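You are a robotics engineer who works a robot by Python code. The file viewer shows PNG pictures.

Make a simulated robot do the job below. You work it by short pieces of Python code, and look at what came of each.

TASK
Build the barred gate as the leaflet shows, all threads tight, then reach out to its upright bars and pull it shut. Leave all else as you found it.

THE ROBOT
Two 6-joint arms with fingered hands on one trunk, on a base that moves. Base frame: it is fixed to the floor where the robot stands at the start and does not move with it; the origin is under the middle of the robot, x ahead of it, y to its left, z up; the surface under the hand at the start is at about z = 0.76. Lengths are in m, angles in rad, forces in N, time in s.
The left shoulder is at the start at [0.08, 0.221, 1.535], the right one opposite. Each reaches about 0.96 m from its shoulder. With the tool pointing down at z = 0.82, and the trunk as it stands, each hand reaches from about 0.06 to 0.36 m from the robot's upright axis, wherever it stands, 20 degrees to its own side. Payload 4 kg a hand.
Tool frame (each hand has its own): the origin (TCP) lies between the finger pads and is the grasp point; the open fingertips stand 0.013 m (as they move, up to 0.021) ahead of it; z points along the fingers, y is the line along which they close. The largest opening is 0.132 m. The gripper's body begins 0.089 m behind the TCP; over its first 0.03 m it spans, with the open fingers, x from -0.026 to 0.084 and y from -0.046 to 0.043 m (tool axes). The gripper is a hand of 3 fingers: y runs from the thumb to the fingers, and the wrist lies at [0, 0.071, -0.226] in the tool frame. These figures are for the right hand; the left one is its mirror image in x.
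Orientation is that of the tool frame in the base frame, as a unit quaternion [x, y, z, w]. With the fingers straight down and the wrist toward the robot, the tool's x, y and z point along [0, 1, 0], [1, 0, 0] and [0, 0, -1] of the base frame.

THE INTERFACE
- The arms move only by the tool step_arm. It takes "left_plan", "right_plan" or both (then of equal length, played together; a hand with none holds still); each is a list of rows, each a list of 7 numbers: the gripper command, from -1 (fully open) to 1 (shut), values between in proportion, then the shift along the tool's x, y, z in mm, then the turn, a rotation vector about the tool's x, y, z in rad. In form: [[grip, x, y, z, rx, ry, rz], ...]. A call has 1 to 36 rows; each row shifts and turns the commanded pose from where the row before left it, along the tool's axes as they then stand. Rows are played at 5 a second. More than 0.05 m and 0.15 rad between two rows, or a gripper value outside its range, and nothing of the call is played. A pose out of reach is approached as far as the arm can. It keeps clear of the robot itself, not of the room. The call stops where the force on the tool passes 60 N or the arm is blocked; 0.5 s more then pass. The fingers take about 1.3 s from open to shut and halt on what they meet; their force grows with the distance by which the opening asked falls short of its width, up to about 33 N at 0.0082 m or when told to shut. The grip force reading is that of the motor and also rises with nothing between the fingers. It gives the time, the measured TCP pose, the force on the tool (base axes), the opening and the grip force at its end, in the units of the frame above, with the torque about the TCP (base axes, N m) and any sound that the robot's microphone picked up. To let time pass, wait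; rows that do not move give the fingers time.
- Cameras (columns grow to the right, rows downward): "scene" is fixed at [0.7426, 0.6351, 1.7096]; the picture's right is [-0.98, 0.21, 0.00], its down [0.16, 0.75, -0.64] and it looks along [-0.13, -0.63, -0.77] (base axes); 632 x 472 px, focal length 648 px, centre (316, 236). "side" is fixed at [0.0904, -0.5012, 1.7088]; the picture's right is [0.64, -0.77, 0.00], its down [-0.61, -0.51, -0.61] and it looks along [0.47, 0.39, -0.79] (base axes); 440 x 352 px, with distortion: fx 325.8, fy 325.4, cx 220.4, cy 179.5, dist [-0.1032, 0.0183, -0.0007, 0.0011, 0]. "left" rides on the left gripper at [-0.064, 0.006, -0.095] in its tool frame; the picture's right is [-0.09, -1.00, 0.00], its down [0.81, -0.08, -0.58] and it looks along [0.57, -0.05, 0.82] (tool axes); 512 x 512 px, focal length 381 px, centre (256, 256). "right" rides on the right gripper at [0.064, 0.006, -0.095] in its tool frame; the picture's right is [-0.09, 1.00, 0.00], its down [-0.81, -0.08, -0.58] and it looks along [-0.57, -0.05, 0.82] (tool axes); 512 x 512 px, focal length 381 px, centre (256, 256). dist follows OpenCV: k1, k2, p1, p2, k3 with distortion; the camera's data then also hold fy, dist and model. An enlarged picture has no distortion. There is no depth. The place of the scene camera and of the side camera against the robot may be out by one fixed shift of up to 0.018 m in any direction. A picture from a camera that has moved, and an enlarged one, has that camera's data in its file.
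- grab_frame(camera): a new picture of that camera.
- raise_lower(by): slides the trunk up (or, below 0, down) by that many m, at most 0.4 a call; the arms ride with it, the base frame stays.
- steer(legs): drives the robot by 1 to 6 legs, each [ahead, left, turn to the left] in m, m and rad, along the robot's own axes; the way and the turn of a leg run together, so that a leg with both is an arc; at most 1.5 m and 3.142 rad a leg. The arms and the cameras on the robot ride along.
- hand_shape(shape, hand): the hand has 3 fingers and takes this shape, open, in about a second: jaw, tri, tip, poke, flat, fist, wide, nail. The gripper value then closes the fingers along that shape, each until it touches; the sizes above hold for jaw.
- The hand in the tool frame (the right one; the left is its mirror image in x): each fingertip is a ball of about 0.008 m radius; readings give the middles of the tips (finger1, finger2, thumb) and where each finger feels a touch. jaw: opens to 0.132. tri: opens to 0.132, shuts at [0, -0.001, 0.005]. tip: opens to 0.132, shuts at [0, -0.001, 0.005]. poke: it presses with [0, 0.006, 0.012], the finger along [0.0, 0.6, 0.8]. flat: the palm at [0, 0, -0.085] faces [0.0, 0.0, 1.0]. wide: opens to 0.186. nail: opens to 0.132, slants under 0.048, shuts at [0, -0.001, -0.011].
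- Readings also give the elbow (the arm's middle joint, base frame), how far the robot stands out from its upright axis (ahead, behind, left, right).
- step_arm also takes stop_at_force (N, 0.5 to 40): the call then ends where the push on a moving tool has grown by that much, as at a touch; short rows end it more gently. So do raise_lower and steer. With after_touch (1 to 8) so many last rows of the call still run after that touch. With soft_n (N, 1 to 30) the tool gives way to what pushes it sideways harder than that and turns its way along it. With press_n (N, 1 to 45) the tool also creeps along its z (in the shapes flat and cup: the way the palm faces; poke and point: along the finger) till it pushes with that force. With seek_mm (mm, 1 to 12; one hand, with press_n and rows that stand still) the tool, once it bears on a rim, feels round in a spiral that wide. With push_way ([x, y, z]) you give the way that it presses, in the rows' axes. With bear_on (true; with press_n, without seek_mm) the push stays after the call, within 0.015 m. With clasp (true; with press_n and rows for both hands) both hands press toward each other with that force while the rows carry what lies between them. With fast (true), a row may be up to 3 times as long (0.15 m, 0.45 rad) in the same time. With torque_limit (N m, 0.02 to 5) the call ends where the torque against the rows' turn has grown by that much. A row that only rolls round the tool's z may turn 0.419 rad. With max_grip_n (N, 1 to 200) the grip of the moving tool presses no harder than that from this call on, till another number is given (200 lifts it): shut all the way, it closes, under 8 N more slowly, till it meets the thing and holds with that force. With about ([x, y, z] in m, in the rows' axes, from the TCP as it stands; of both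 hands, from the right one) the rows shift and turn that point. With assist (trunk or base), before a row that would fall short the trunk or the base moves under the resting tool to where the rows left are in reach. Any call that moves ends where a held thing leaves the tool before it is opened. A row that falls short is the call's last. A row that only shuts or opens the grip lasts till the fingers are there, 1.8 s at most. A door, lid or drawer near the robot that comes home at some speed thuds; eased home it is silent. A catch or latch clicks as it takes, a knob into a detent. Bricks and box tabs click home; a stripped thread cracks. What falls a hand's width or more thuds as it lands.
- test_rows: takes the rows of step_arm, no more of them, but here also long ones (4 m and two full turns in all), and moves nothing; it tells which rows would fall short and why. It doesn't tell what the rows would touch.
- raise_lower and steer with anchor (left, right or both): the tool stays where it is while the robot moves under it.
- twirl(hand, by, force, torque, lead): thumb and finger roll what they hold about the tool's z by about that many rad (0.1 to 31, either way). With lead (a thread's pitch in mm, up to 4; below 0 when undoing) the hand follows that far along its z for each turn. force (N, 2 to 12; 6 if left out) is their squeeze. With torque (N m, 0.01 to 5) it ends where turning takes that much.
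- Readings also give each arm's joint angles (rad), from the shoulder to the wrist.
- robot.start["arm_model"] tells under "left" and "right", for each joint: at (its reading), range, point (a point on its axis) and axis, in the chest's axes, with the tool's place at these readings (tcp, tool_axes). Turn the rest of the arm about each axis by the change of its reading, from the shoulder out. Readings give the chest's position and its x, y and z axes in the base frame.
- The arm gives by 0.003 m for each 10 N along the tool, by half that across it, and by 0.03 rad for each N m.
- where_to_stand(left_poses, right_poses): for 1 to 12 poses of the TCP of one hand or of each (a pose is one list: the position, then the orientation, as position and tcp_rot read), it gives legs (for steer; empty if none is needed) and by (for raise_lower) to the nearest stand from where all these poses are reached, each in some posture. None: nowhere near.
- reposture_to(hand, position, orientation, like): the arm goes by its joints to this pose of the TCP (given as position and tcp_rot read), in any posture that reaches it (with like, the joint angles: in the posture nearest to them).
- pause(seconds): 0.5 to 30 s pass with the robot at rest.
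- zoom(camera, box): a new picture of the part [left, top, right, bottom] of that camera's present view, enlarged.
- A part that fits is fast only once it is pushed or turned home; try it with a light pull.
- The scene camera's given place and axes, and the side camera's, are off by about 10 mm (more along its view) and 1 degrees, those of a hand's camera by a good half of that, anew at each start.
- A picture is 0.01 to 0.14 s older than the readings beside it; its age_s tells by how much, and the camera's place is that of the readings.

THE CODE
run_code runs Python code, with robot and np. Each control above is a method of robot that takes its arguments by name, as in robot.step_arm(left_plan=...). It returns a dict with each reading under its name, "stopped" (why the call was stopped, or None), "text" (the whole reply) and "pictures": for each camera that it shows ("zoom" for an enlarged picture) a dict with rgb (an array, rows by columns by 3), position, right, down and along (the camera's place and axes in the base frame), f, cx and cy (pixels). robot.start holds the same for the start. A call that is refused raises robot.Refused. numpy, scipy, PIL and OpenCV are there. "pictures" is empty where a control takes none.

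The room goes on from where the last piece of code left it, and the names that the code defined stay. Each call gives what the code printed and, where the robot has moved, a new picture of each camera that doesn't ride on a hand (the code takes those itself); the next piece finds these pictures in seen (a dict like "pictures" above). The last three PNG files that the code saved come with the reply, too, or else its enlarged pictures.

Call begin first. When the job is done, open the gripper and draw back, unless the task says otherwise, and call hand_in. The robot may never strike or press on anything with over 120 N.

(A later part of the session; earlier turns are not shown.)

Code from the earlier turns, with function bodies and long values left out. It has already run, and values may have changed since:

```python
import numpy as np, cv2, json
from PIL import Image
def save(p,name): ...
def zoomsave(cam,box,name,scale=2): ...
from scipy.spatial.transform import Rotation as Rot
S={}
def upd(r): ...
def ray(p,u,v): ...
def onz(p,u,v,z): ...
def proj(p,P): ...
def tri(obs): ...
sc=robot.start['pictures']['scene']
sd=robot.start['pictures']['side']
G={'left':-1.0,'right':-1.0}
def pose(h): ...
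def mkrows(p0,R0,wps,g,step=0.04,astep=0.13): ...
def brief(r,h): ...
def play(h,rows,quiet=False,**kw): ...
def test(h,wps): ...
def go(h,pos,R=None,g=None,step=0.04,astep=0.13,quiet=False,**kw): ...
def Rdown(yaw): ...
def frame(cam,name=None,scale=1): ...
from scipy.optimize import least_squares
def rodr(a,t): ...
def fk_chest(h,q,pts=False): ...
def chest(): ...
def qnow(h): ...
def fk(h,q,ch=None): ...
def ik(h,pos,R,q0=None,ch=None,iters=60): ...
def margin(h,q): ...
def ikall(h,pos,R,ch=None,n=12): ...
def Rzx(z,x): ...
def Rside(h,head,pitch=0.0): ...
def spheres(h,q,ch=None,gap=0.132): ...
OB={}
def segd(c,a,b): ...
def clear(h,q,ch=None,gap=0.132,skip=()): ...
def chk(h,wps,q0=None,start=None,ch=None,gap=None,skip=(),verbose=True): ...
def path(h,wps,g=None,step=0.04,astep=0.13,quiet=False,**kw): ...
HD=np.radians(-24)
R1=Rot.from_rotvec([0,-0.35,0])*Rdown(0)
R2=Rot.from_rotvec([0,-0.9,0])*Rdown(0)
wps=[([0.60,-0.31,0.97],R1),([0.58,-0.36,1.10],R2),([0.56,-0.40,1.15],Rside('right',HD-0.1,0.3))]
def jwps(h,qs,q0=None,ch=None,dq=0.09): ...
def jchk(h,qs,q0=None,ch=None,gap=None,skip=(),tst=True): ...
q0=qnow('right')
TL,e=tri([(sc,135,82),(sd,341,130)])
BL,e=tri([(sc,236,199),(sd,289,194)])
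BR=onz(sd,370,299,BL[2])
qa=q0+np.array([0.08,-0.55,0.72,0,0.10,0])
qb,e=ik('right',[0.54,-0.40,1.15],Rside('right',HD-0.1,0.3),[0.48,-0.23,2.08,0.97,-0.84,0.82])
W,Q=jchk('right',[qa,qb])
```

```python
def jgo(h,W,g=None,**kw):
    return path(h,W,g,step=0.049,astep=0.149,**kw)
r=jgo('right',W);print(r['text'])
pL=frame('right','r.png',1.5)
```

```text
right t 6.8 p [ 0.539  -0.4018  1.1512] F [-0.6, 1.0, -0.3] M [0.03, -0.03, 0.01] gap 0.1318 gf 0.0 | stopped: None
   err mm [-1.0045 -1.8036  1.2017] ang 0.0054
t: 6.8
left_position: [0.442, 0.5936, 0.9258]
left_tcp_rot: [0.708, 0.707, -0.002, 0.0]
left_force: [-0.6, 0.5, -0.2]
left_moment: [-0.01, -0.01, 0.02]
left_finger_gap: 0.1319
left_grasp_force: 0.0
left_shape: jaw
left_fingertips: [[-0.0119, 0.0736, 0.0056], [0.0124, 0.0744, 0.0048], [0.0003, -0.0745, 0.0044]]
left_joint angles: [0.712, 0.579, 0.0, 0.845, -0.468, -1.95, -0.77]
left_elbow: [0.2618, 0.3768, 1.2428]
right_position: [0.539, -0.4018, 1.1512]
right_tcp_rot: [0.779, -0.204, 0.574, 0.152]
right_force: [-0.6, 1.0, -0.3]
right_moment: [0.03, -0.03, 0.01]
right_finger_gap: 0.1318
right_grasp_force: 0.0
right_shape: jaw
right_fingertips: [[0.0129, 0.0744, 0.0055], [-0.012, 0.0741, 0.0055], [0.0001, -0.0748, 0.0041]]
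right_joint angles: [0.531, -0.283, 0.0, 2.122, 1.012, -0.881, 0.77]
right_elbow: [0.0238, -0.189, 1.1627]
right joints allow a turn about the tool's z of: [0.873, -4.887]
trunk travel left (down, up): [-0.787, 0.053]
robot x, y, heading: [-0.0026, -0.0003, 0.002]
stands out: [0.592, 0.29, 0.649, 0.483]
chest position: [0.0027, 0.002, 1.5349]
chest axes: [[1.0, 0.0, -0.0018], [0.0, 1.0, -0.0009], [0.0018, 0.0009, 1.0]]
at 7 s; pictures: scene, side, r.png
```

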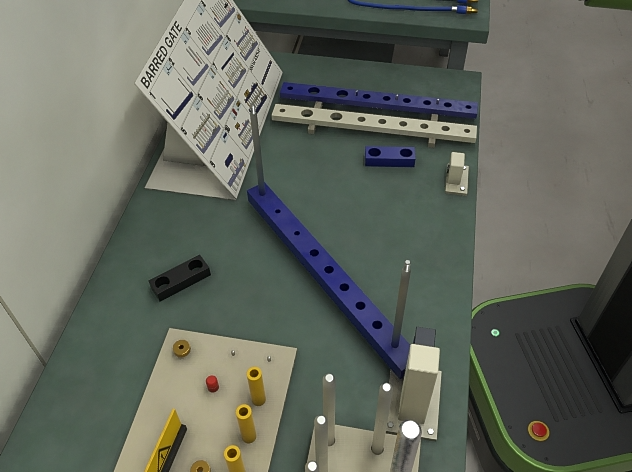

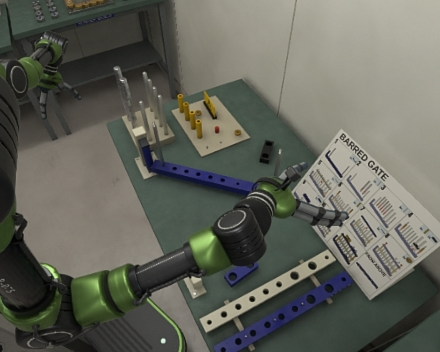

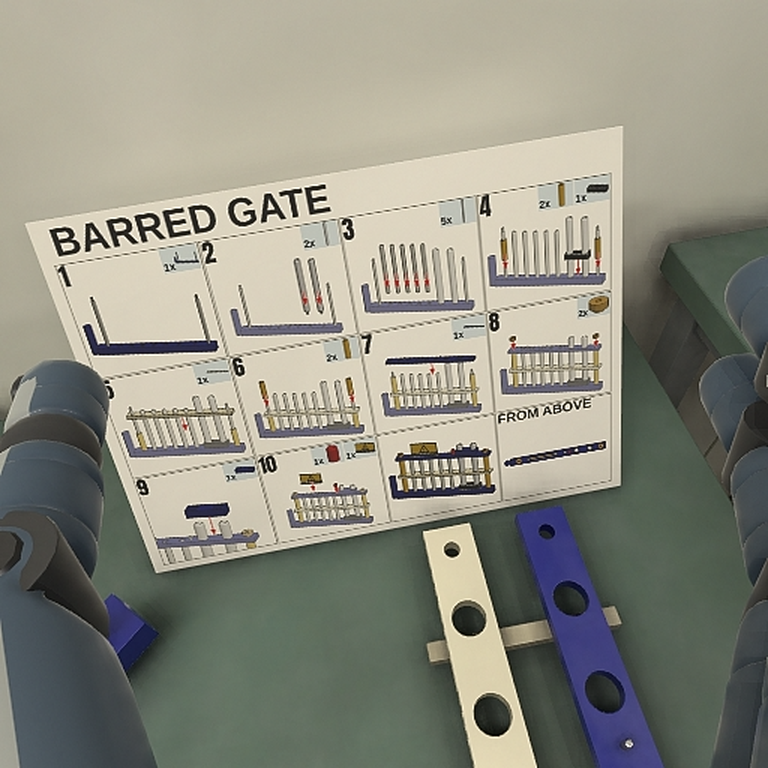

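```python
zoomsave('right',[80,285,185,390],'z1.png',1.8)
zoomsave('right',[170,275,265,370],'z2.png',1.8)
zoomsave('right',[250,262,340,352],'z3.png',1.8)
```

```text
at 7 s; pictures: z1.png, z2.png, z3.png
```

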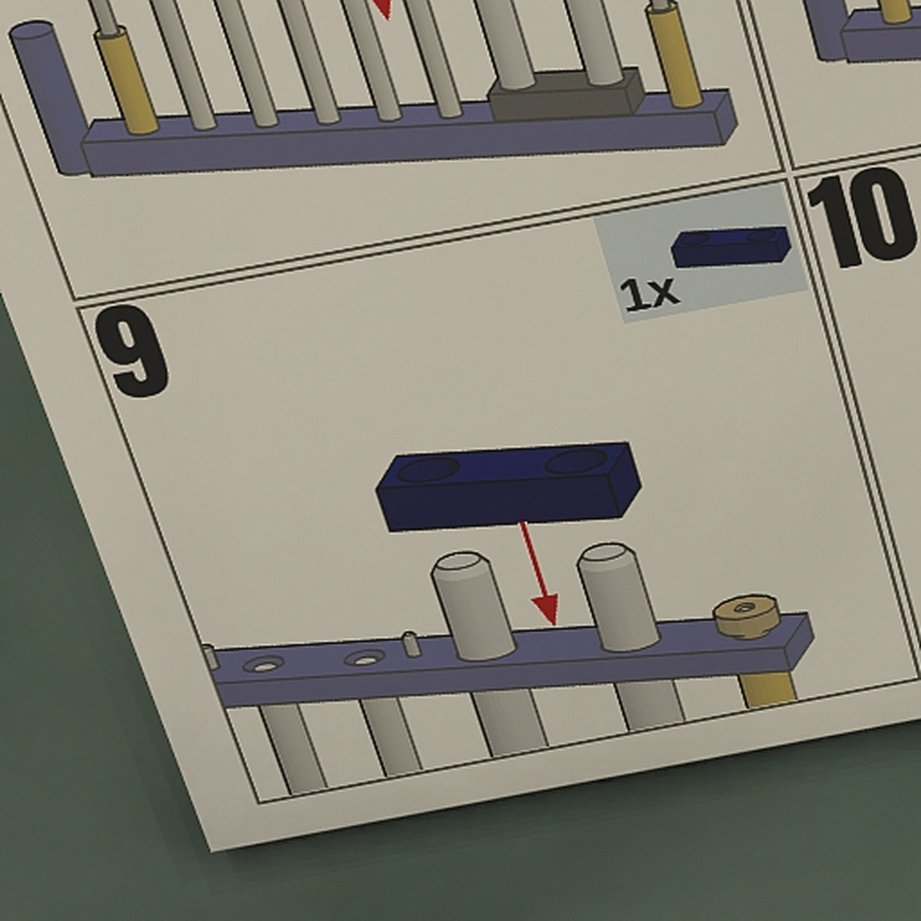

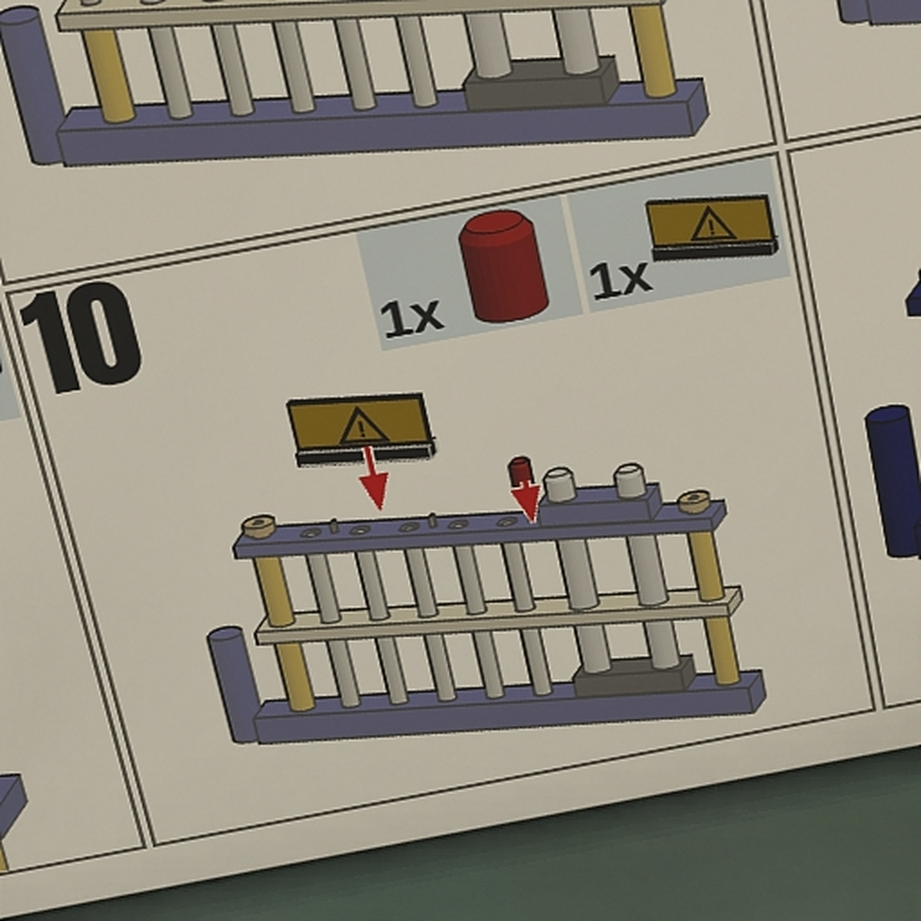

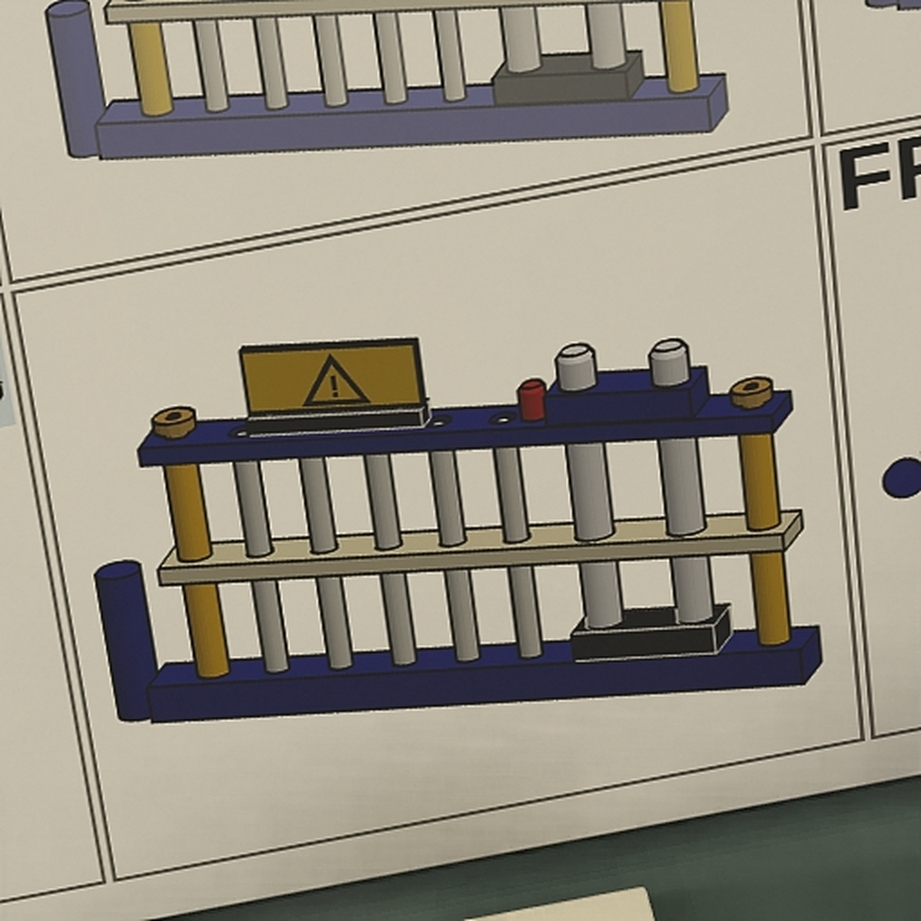

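```python
zoomsave('right',[328,252,414,338],'z1.png',1.8)
zoomsave('right',[322,188,412,278],'z2.png',1.8)
zoomsave('right',[316,110,414,208],'z3.png',1.8)
```

```text
at 7 s; pictures: z1.png, z2.png, z3.png
```

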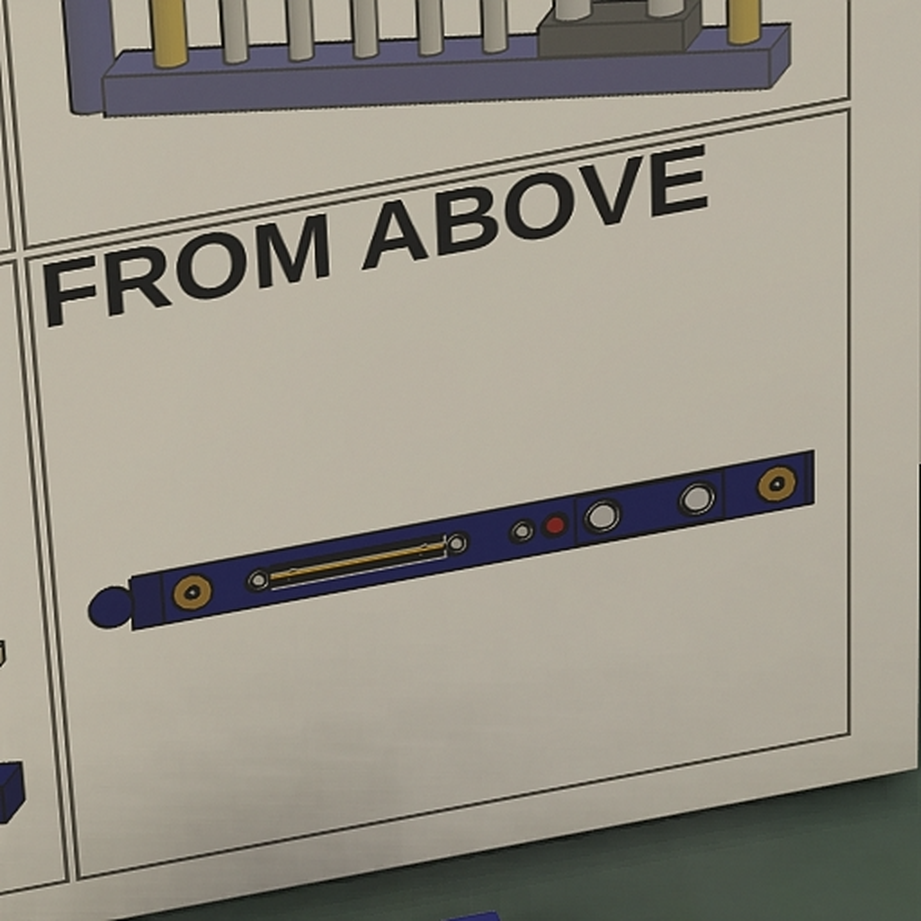

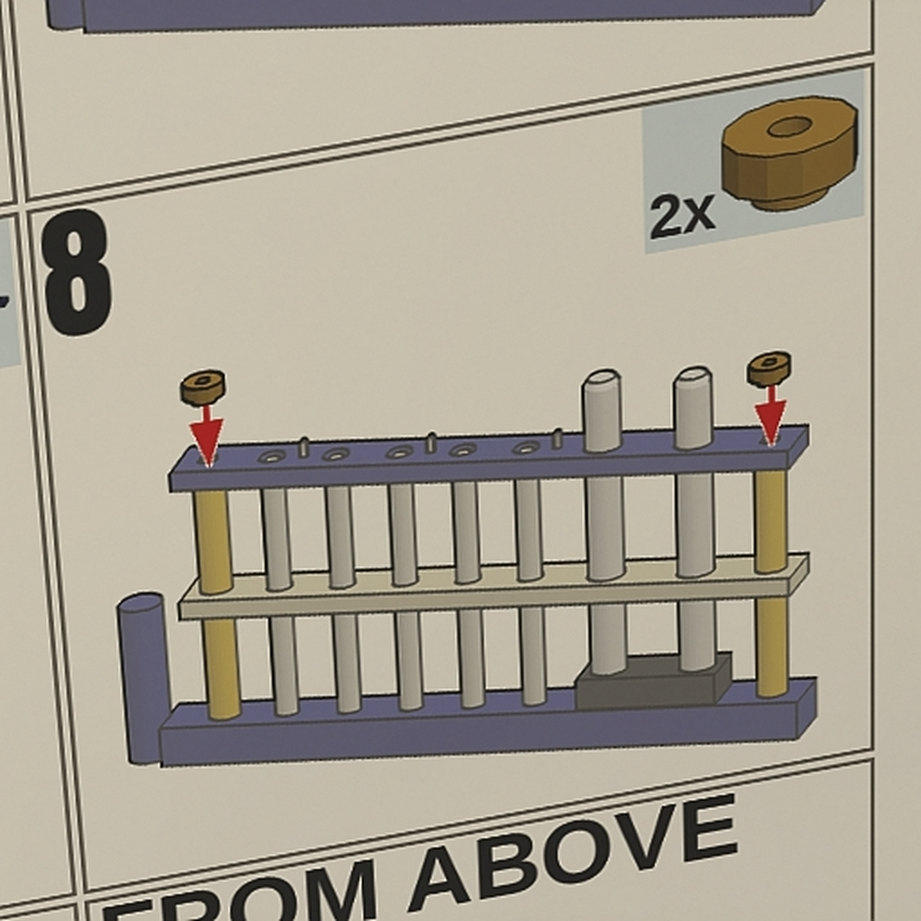

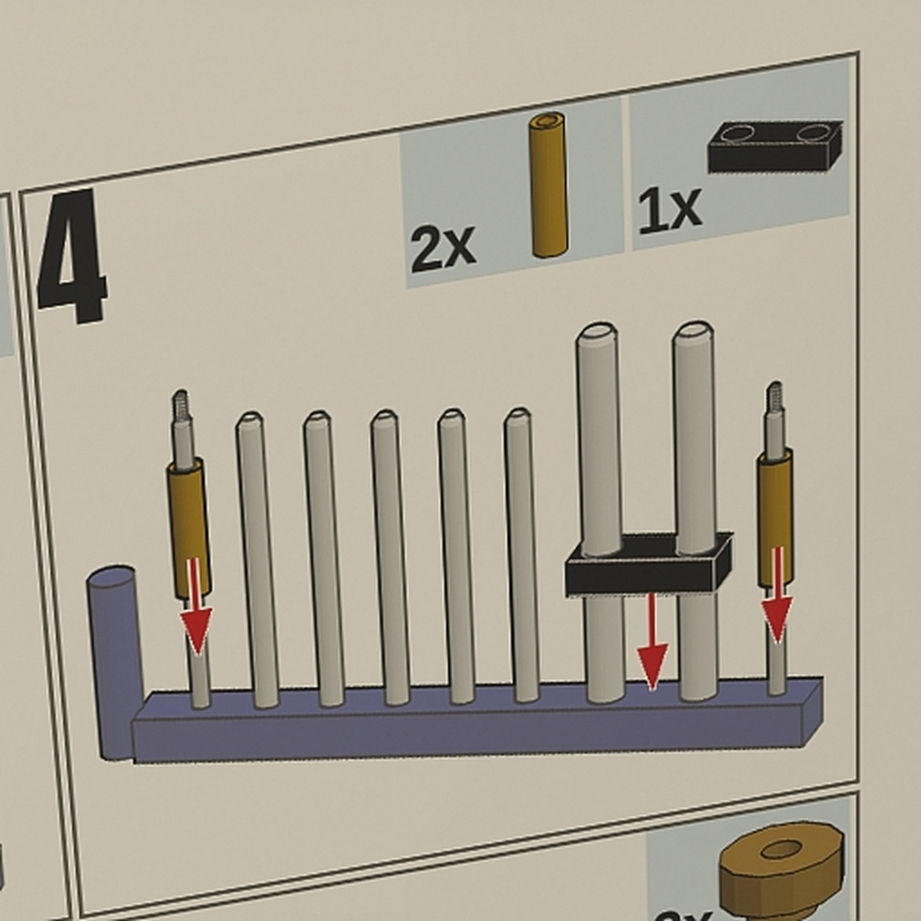

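```python
zoomsave('right',[130,125,330,235],'z1.png',2)
zoomsave('right',[65,220,245,320],'z2.png',2)
zoomsave('right',[238,200,332,294],'z3.png',1.8)
```

```text
at 7 s; pictures: z1.png, z2.png, z3.png
```

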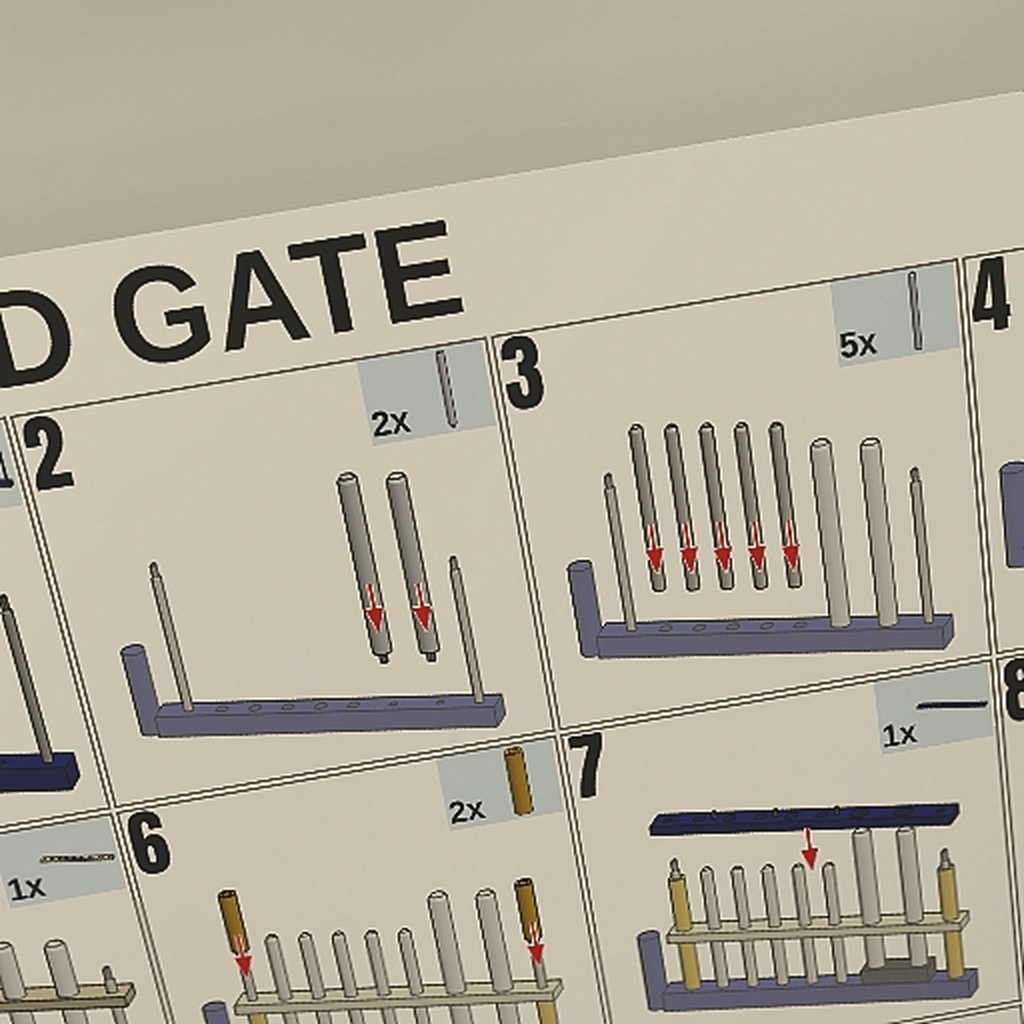

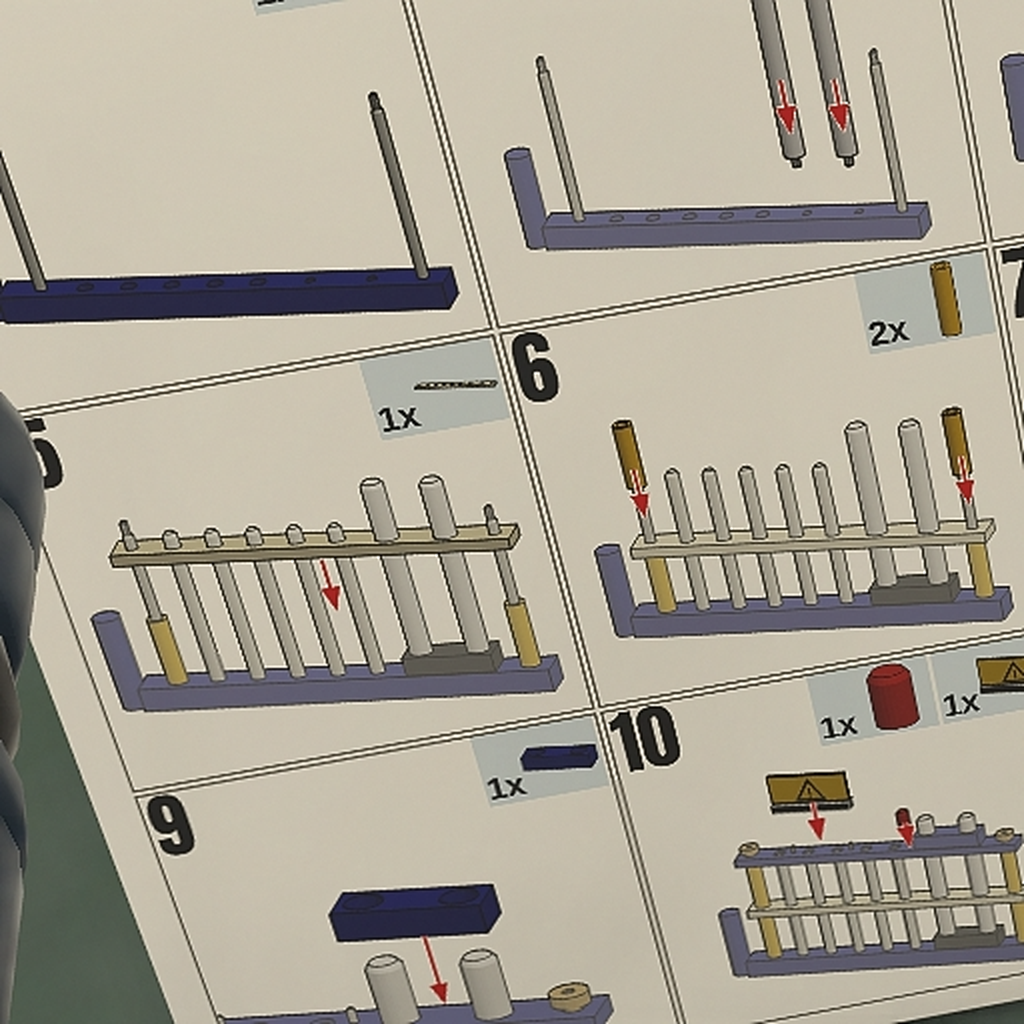

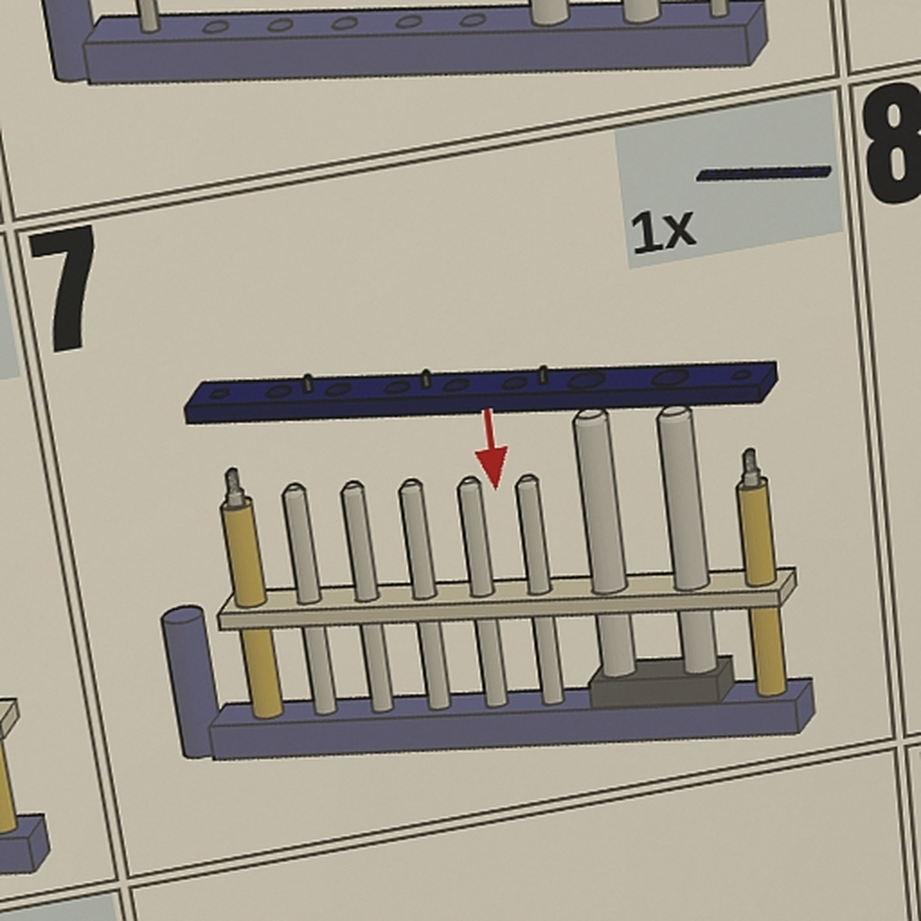

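```python
CAMN={'right':dict(p=np.array([0.064,0.006,-0.095])),'left':dict(p=np.array([-0.064,0.006,-0.095]))}
for h in('left','right'):
    p=robot.start['pictures'][h];R=Rot.from_quat(robot.start[h+'_tcp_rot'])
    Rc=np.c_[p['right'],p['down'],p['along']]
    CAMN[h]['R']=R.inv()*Rot.from_matrix(Rc)
    print(h,R.inv().apply(p['position']-np.array(robot.start[h+'_position'])),CAMN[h]['R'].as_matrix().T)
OB['rack']=(np.array([0.62,0.36,0.76]),np.array([0.62,0.36,0.98]),0.13)
OB['post']=(np.array([0.51,0.23,0.76]),np.array([0.51,0.23,0.89]),0.04)
OB['catch']=(np.array([0.29,-0.23,0.76]),np.array([0.29,-0.23,0.82]),0.04)
def campose(h,eye,target,roll):
    """tool pose so that the camera is at eye, looks at target, with roll about its axis (0: upright)"""
    a=np.array(target,float)-eye;a/=np.linalg.norm(a)
    r=np.cross(a,[0,0,1.]);r/=np.linalg.norm(r);d=np.cross(a,r)
    Rc=Rot.from_matrix(np.c_[r,d,a])*Rot.from_rotvec([0,0,roll])
    R=Rc*CAMN[h]['R'].inv()
    return np.array(eye)-R.apply(CAMN[h]['p']),R
tg=np.array([0.66,-0.46,0.83])
cands=[([0.42,-0.34,1.15],0.0),([0.45,-0.36,1.15],0.5),([0.42,-0.25,1.16],0.9),([0.50,-0.40,1.22],0.3),([0.42,-0.55,1.12],0.0),([0.42,-0.5,1.12],-0.5),([0.48,-0.4,1.15],-0.9),([0.48,-0.3,1.2],-0.4)]
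q=qnow('right');PL=[]
for eye,roll in cands:
    p,R=campose('right',np.array(eye),tg,roll)
    q2,e=ik('right',p,R,q);print(eye,roll,p,round(e,4),np.round(q2,2),clear('right',q2));q=q2;PL.append(q2)
```

```text
left [-0.0638  0.0076 -0.0955] [[-0.0953 -0.9954  0.0021]
 [ 0.8135 -0.0791 -0.5762]
 [ 0.5737 -0.0532  0.8173]]
right [ 0.0633  0.0071 -0.0951] [[-0.0919  0.9958 -0.0001]
 [-0.8142 -0.0752 -0.5757]
 [-0.5733 -0.0528  0.8177]]
[0.42, -0.34, 1.15] 0.0 [ 0.4874 -0.3736  1.0635] 0.0 [ 0.58 -0.43  1.96  1.26 -0.85  0.28] (0.156, 'th-rodA')
[0.45, -0.36, 1.15] 0.5 [ 0.5119 -0.3905  1.0584] 0.0 [ 0.32 -0.37  1.92  1.1  -0.29  0.85] (0.141, 'th-rodA')
[0.42, -0.25, 1.16] 0.9 [ 0.4797 -0.3044  1.0785] 0.0 [-0.38 -0.25  1.81  1.52  1.    0.66] (0.15, 'th-rodA')
[0.5, -0.4, 1.22] 0.3 [ 0.5447 -0.4173  1.1158] 0.3369 [ 0.41 -0.23  2.33  2.86  1.09 -1.76] (0.285, 'elbow-catch')
[0.42, -0.55, 1.12] 0.0 [ 0.4926 -0.5227  1.0355] 0.7797 [ 1.31 -0.08  2.57  2.86  2.01 -2.81] (0.283, 'upper-catch')
[0.42, -0.5, 1.12] -0.5 [ 0.4939 -0.4866  1.0333] 0.7171 [ 1.26 -0.17  2.57  2.86  2.01 -3.  ] (0.29, 'upper-catch')
[0.48, -0.4, 1.15] -0.9 [ 0.5371 -0.4172  1.052 ] 0.473 [ 0.8  -0.    2.25  2.86  2.01 -3.  ] (0.273, 'upper-catch')
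[0.48, -0.3, 1.2] -0.4 [ 0.5286 -0.3419  1.1049] 0.2898 [ 0.25 -0.35  2.31  2.86  1.05 -2.12] (0.25, 'th-rodA')
at 7 s; pictures: none, as the robot has not moved
```

```python
def solve(h,p,R,qref=None,ch=None,sign=-1):
    qref=qnow(h) if qref is None else qref
    sols=[]
    q,e=ik(h,p,R,qref,ch)
    if e<1e-3: sols.append(q)
    if not sols or np.sign(q[4])!=sign:
        sols+=ikall(h,p,R,ch,n=14)
    sols=[s for s in sols if sign is None or np.sign(s[4])==sign]
    if not sols: return None
    return min(sols,key=lambda s:np.abs(s-qref).sum())
cands=[([0.42,-0.34,1.15],0.0),([0.47,-0.40,1.15],0.45),([0.50,-0.40,1.22],0.1),([0.45,-0.50,1.12],0.6),([0.46,-0.55,1.12],0.1),([0.48,-0.45,1.12],-0.4),([0.5,-0.33,1.15],-0.8),([0.50,-0.28,1.2],-0.4)]
q=qnow('right');PL=[]
for eye,roll in cands:
    p,R=campose('right',np.array(eye),tg,roll)
    q2=solve('right',p,R,q)
    if q2 is None: print(eye,roll,'none');continue
    print(eye,roll,p,np.round(q2,2),clear('right',q2));q=q2;PL.append(q2)
W,Q=jchk('right',PL)
```

```text
[0.42, -0.34, 1.15] 0.0 [ 0.4874 -0.3736  1.0635] [ 0.58 -0.43  1.96  1.26 -0.85  0.28] (0.156, 'th-rodA')
[0.47, -0.4, 1.15] 0.45 [ 0.5291 -0.4196  1.0537] [ 0.54 -0.28  1.88  1.17 -0.71  0.74] (0.147, 'th-rodA')
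[0.5, -0.4, 1.22] 0.1 [ 0.5449 -0.417   1.1158] [ 0.61 -0.14  2.05  0.92 -1.22  0.94] (0.154, 'th-rodA')
[0.45, -0.5, 1.12] 0.6 [ 0.5185 -0.4881  1.0288] [ 0.95 -0.02  1.52  1.45 -1.44  0.39] (0.179, 'f-leaf3')
[0.46, -0.55, 1.12] 0.1 none
[0.48, -0.45, 1.12] -0.4 [ 0.5421 -0.4525  1.0236] [ 0.87  0.16  1.42  1.03 -1.81 -0.07] (0.153, 'f-leaf5')
[0.5, -0.33, 1.15] -0.8 [ 0.5501 -0.3687  1.0544] [ 0.55 -0.13  1.91  0.78 -1.42  0.36] (0.129, 'th-rodA')
[0.5, -0.28, 1.2] -0.4 [ 0.5433 -0.3274  1.1049] [ 0.19 -0.29  2.12  0.43 -0.85  1.12] (0.099, 'th-rodA')
rows 47 clear (0.097, 'th-rodA', 45) min|q5| 0.71 end [ 0.5433 -0.3273  1.1049]
right hand would fall short: row 3 (row 3: the arm would meet the robot's body; short by 0.014 m and 0.017 rad; another posture of the arm reaches the last pose; with assist the robot looks for a place from which the rows are in reach)
at 7 s; pictures: scene, side
```

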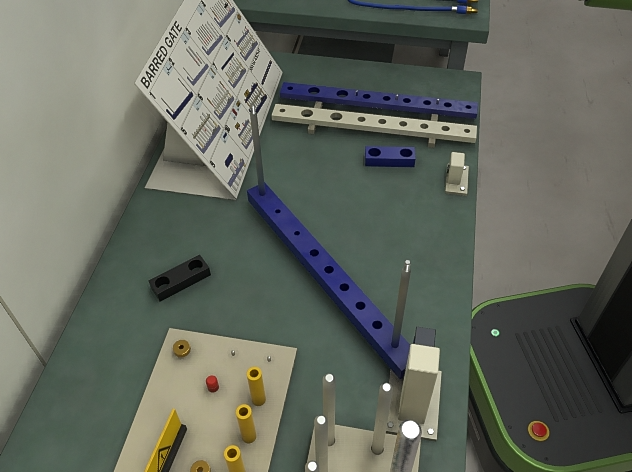

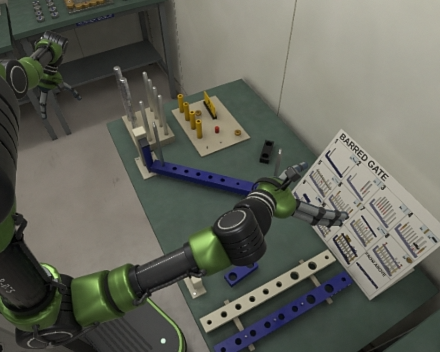

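```python
def snap(cam,box=None):
    r=robot.zoom(camera=cam,box=[float(b) for b in box]) if box is not None else robot.grab_frame(camera=cam)
    p=dict(r['pictures']['zoom' if box is not None else cam]);p['cam']=cam
    return p
VR=[snap('right')]
for q2 in PL[1:]:
    W,Q=jwps('right',[q2]);r=jgo('right',W)
    if r['stopped']:break
    upd(robot.pause(seconds=0.5))
    VR.append(snap('right'))
def mosaic(ims,name,cols=3,scale=1):
    ims=[i['rgb'] if isinstance(i,dict) else i for i in ims]
    hh=max(i.shape[0] for i in ims);ww=max(i.shape[1] for i in ims);rows=(len(ims)+cols-1)//cols
    M=np.zeros((rows*hh,cols*ww,3),np.uint8)
    for k,i in enumerate(ims):M[k//cols*hh:k//cols*hh+i.shape[0],k%cols*ww:k%cols*ww+i.shape[1]]=i
    if scale!=1:M=cv2.resize(M,None,fx=scale,fy=scale,interpolation=cv2.INTER_AREA if scale<1 else cv2.INTER_CUBIC)
    Image.fromarray(M).save(name)
mosaic(VR[1:],'m.png',3,0.7)
```

```text
right t 7.9 p [ 0.529  -0.4185  1.0515] F [-0.8, 0.2, 0.1] M [-0.01, 0.03, 0.02] gap 0.1318 gf 0.1 | stopped: None
   err mm [-0.1417  1.0526 -2.181 ] ang 0.0053
right t 10.0 p [ 0.5456 -0.4168  1.1168] F [0.0, -0.2, -0.8] M [0.0, 0.0, -0.01] gap 0.1318 gf 0.0 | stopped: None
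   err mm [0.7256 0.2031 1.0131] ang 0.0111
right t 13.0 p [ 0.5177 -0.4903  1.0284] F [0.7, -0.7, -0.5] M [-0.03, 0.0, 0.05] gap 0.1318 gf 0.1 | stopped: None
   err mm [-0.9424 -2.0573 -0.2622] ang 0.0047
right t 15.5 p [ 0.5427 -0.4523  1.0227] F [-1.2, -0.3, -0.1] M [0.01, -0.04, -0.02] gap 0.1318 gf 0.1 | stopped: None
   err mm [ 0.0702  2.126  -0.9274] ang 0.0031
right t 18.5 p [ 0.5512 -0.3731  1.055 ] F [-0.5, 0.0, -1.2] M [-0.01, -0.02, 0.01] gap 0.1318 gf 0.1 | stopped: None
   err mm [ 0.2566 -2.2145  0.7872] ang 0.0075
right t 21.2 p [ 0.5437 -0.3275  1.1052] F [0.2, 0.1, 0.1] M [-0.05, -0.01, 0.03] gap 0.1318 gf 0.0 | stopped: None
   err mm [0.1608 0.9052 1.3084] ang 0.0048
at 22 s; pictures: scene, side, m.png
```

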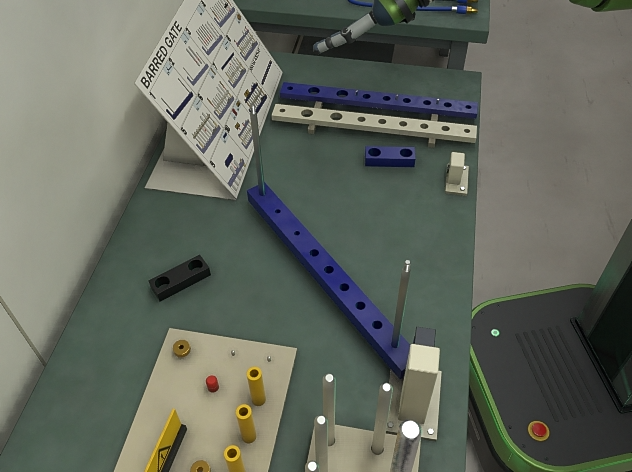

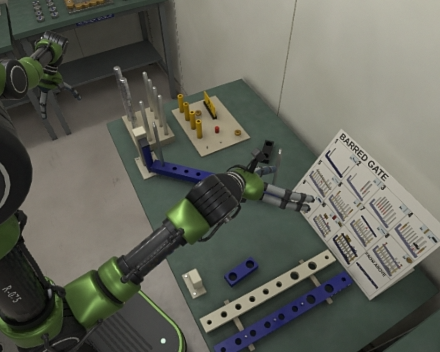

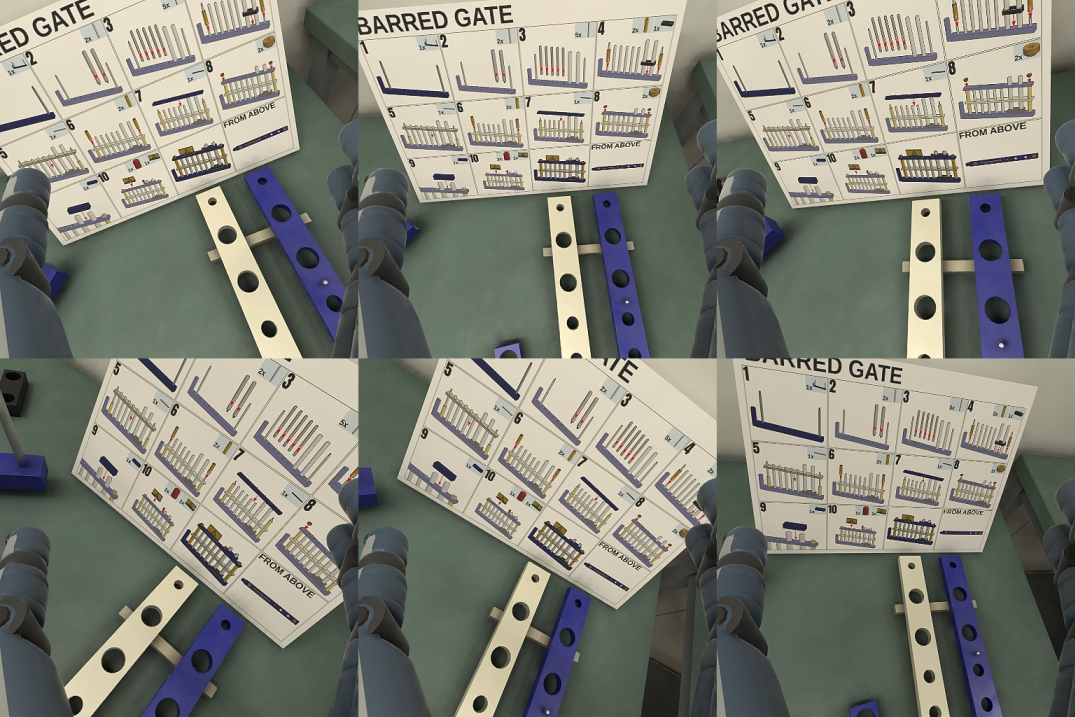

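```python
sift=cv2.SIFT_create(4000)
def gray(p): return cv2.cvtColor(p['rgb'],cv2.COLOR_RGB2GRAY)
def fmask(h):
    m=np.full((512,512),255,np.uint8)
    if h=='right': m[230:,:110]=0; m[160:,455:]=0
    else: m[230:,402:]=0; m[160:,:57]=0
    return m
def matchH(ref,p,mref,h):
    g0,g1=gray(ref),gray(p)
    k0,d0=sift.detectAndCompute(g0,mref);k1,d1=sift.detectAndCompute(g1,fmask(h))
    ms=cv2.BFMatcher().knnMatch(d0,d1,k=2);ms=[a for a,b in ms if a.distance<0.8*b.distance]
    A=np.float32([k0[m.queryIdx].pt for m in ms]);B=np.float32([k1[m.trainIdx].pt for m in ms])
    H,inl=cv2.findHomography(A,B,cv2.RANSAC,2.0)
    w=cv2.warpPerspective(g1,H,(g0.shape[1],g0.shape[0]),flags=cv2.INTER_CUBIC|cv2.WARP_INVERSE_MAP)
    vm=cv2.warpPerspective(cv2.erode(fmask(h),np.ones((21,21)),borderValue=0),H,(g0.shape[1],g0.shape[0]),flags=cv2.WARP_INVERSE_MAP)
    c=cv2.goodFeaturesToTrack(g0,300,0.03,8,mask=cv2.bitwise_and(mref,vm))
    c1,st,er=cv2.calcOpticalFlowPyrLK(g0,w,c,None,winSize=(17,17),maxLevel=1)
    B=cv2.perspectiveTransform(c1,H)[:,0];A=c[:,0]
    H2,inl=cv2.findHomography(A,B,cv2.RANSAC,0.6);ok=(inl[:,0]>0)&(st[:,0]>0)
    return A[ok],B[ok]
ref=VR[2];mref=np.zeros((512,512),np.uint8);cv2.fillPoly(mref,[np.int32([[5,20],[460,5],[410,255],[70,280]])],255)
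MR=[]
for i,p in enumerate(VR):
    if i==2:continue
    A,B=matchH(ref,p,mref,'right');MR.append((ref,p,A,B));print(i,len(A))
def corr(p,x):
    """apply camera offset x (3 shift, 3 rotvec in camera axes)"""
    Rc=Rot.from_matrix(np.c_[p['right'],p['down'],p['along']]).as_matrix()
    R2=Rc@Rot.from_rotvec(x[3:6]).as_matrix();q=dict(p)
    q['position']=np.array(p['position'])+Rc@x[:3];q['right'],q['down'],q['along']=R2.T
    return q
def rays(p,UV):
    d=p['along']+((UV[:,0:1]-p['cx'])/p['f'])*p['right']+((UV[:,1:2]-p['cy'])/p['f'])*p['down'];return d
def projs(p,P):
    q=P-p['position'];z=q@p['along'];return np.c_[p['cx']+p['f']*(q@p['right'])/z,p['cy']+p['f']*(q@p['down'])/z]
def resid(x,MM,pix=0.5):
    n=x[6:9];out=[]
    for a,b,A,B in MM:
        a=corr(a,x);b=corr(b,x);d=rays(a,A+pix);t=(1-n@a['position'])/(d@n)
        out.append((projs(b,a['position']+d*t[:,None])-(B+pix)).ravel())
    return np.concatenate(out)
n0=np.cross(BR-BL,TL-BL);n0/=n0@BL
for pix in(0,0.5):
    s=least_squares(resid,np.r_[np.zeros(6),n0],args=(MR,pix))
    print(pix,s.x[:3]*1000,np.degrees(s.x[3:6]),s.x[6:],'rms',np.sqrt(np.mean(s.fun**2)),'before',np.sqrt(np.mean(least_squares(lambda n:resid(np.r_[np.zeros(6),n],MR,pix),n0).fun**2)))
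i0=0
for a,b,A,B in MR:
    e=s.fun[i0:i0+2*len(A)].reshape(-1,2);i0+=2*len(A);print(e.mean(0),e.std(0))
```

```text
0 299
1 266
3 297
4 222
5 261
6 279
0 [-5.8996 -1.7931 -5.537 ] [ 0.2569  0.6736 -0.0418] [ 2.6044 -1.0474 -1.5968] rms 0.7426763955895086 before 1.593161510569996
0.5 [-5.9409 -1.8476 -5.321 ] [ 0.3182  0.6108 -0.0342] [ 2.6084 -1.0497 -1.6011] rms 0.7420706795455311 before 1.7208928855348589
[-0.48    0.2888] [0.2501 0.3324]
[0.3764 1.3662] [0.2602 0.3222]
[-1.008  -0.1646] [0.4267 0.3858]
[-0.443  -0.3471] [0.1701 0.2076]
[0.3032 0.607 ] [0.1962 0.3172]
[-0.9232  0.6792] [0.2044 0.3495]
at 22 s; pictures: none, as the robot has not moved
```

```python
CAL={'right':s.x[:6].copy(),'left':np.zeros(6),'scene':np.zeros(6),'side':np.zeros(6)}
PLN=s.x[6:].copy()
def plan_views(h,cands,q=None):
    q=qnow(h) if q is None else q;PL=[]
    for eye,tg,roll in cands:
        p,R=campose(h,np.array(eye),np.array(tg),roll)
        q2=solve(h,p,R,q)
        if q2 is None: print(eye,roll,'none');continue
        print(eye,roll,p,np.round(q2,2),clear(h,q2));q=q2;PL.append(q2)
    return PL
PLr=plan_views('right',[([0.42,-0.30,1.15],[0.38,-0.40,0.78],1.9),([0.45,-0.22,1.12],[0.63,-0.13,0.80],0),([0.47,-0.10,1.2],[0.60,-0.03,0.80],0),([0.40,-0.08,1.12],[0.56,0.06,0.85],-0.3)])
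ql=qnow('left');qa=ql+np.array([0.08,-0.45,0.72,0,0.20,0])
PLl=plan_views('left',[([0.42,0.45,1.25],[0.62,0.35,0.85],0),([0.62,0.30,1.25],[0.85,0.18,0.78],0),([0.47,0.15,1.25],[0.60,0.0,0.8],0)],qa)
W,Q=jchk('left',[qa]+PLl)
for w in W[:30:3]:print(w[0])
```

```text
[0.42, -0.3, 1.15] 1.9 none
[0.45, -0.22, 1.12] 0 [ 0.5062 -0.1918  1.0241] [ 0.43 -0.2   1.76  1.21 -1.64  0.16] (0.114, 'f-rodA')
[0.47, -0.1, 1.2] 0 [ 0.5067 -0.0801  1.0931] [ 0.03 -0.19  2.07  1.02 -1.53  0.74] (0.147, 'th-rodB')
[0.4, -0.08, 1.12] -0.3 [ 0.4541 -0.0317  1.0311] [ 0.06 -0.21  1.77  1.15 -1.68 -0.07] (0.156, 'th-rodB')
[0.42, 0.45, 1.25] 0 none
[0.62, 0.3, 1.25] 0 [0.6708 0.2734 1.1507] [ 0.43  0.33  1.54  1.21 -1.79  0.47] (0.047, 'f-rack')
[0.47, 0.15, 1.25] 0 none
rows 27 clear (-0.1, 'th-rack', 19) min|q5| 1.75 end [0.6708 0.2734 1.1507]
every row is in reach
[0.4338 0.5963 0.9238]
[0.4162 0.6013 0.9219]
[0.3933 0.5995 0.9371]
[0.4343 0.5748 0.9529]
[0.5022 0.534  0.9717]
[0.5604 0.4859 0.999 ]
[0.6073 0.432  1.033 ]
[0.6422 0.3739 1.0728]
[0.6639 0.3136 1.1179]
at 22 s; pictures: scene, side
```

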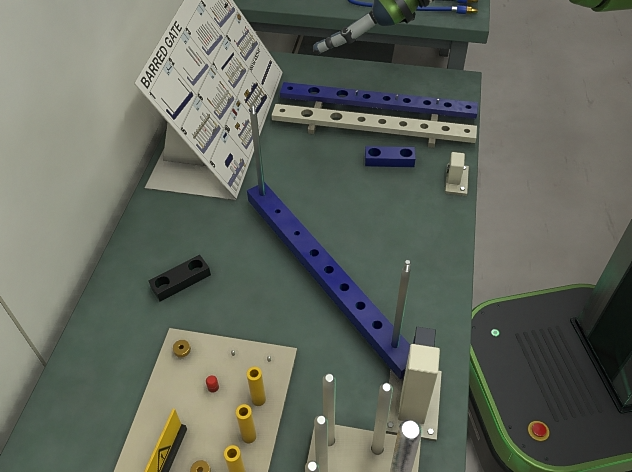

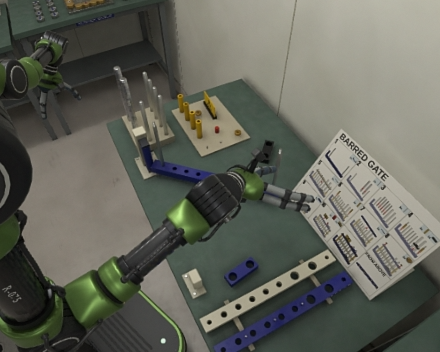

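```python
def tiles(cam,n=2):
    """whole view at n x resolution, stitched"""
    base=snap(cam);Hh,Ww=base['rgb'].shape[:2]
    if n==1:return base
    M=np.zeros((Hh*n,Ww*n,3),np.uint8);f=None
    for i in range(n):
        for j in range(n):
            z=snap(cam,[j*Ww/n,i*Hh/n,(j+1)*Ww/n,(i+1)*Hh/n])
            if i==0 and j==0:z0=z
            M[i*Hh:i*Hh+z['rgb'].shape[0],j*Ww:j*Ww+z['rgb'].shape[1]]=z['rgb']
    p=dict(z0);p['rgb']=M;return p
z=snap('right',[0,0,256,256]);print({k:v for k,v in z.items() if k!='rgb'},z['rgb'].shape)
z=snap('right',[256,0,512,256]);print({k:v for k,v in z.items() if k!='rgb'},z['rgb'].shape)
W,Q=jchk('right',PLr)
```

```text
{'position': array([ 0.5002, -0.2814,  1.1991]), 'right': array([-0.4718, -0.8561,  0.2109]), 'down': array([-0.8043,  0.32  , -0.5007]), 'along': array([ 0.3611, -0.4058, -0.8395]), 'f': 762.2, 'cx': 512.0, 'cy': 512.0, 'age_s': 0.134, 'cam': 'right'} (512, 512, 3)
{'position': array([ 0.5002, -0.2814,  1.1991]), 'right': array([-0.4718, -0.8561,  0.2109]), 'down': array([-0.8043,  0.32  , -0.5007]), 'along': array([ 0.3611, -0.4058, -0.8395]), 'f': 762.2, 'cx': 0.0, 'cy': 512.0, 'age_s': 0.134, 'cam': 'right'} (512, 512, 3)
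rows 28 clear (0.099, 'th-rodA', 0) min|q5| 0.92 end [ 0.4541 -0.0317  1.0311]
every row is in reach
at 22 s; pictures: scene, side, 059_zoom.png, 060_zoom.png
```

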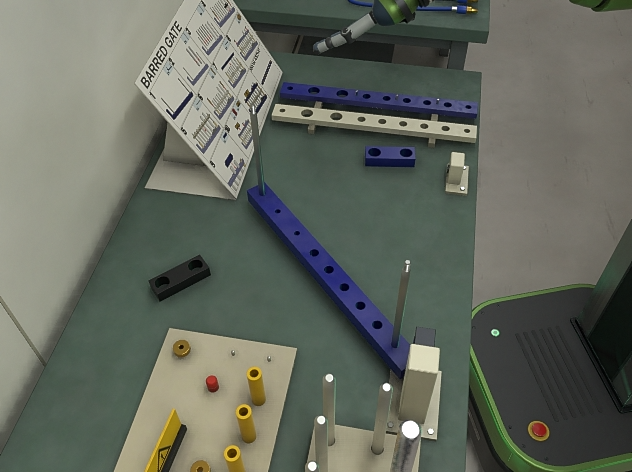

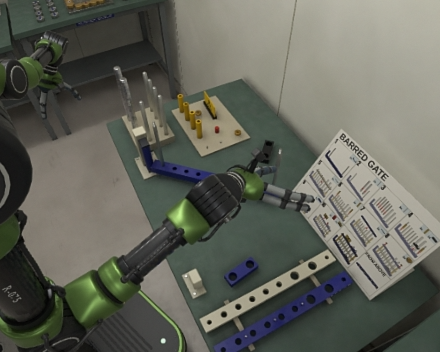

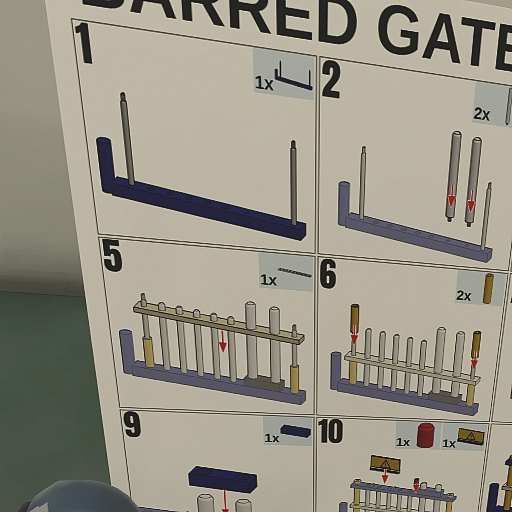

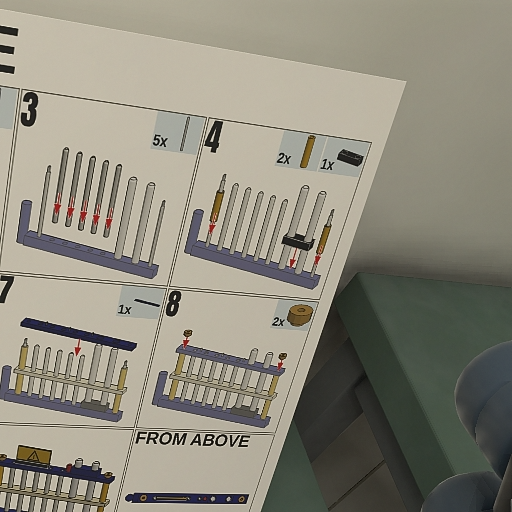

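```python
VG=[]
for k,q2 in enumerate(PLr):
    W,Q=jwps('right',[q2]);r=jgo('right',W)
    if r['stopped']:break
    upd(robot.pause(seconds=0.5))
    VG.append(tiles('right',2));save(VG[-1],'g%d.png'%k)
```

```text
right t 24.5 p [ 0.5063 -0.1916  1.0246] F [-0.4, -0.1, 0.0] M [0.03, -0.01, -0.02] gap 0.1318 gf 0.1 | stopped: None
   err mm [0.1253 0.1976 0.5451] ang 0.0064
right t 26.8 p [ 0.5057 -0.0802  1.0916] F [-0.1, 0.4, 0.0] M [0.01, 0.01, 0.02] gap 0.1318 gf 0.1 | stopped: None
   err mm [-1.0072  0.0139 -1.5431] ang 0.0036
right t 29.5 p [ 0.4542 -0.0325  1.0326] F [0.1, 0.1, 0.2] M [0.01, 0.01, 0.0] gap 0.1318 gf 0.1 | stopped: None
   err mm [-0.0541 -0.8549  1.5064] ang 0.0073
at 30 s; pictures: scene, side, g0.png, g1.png, g2.png
```

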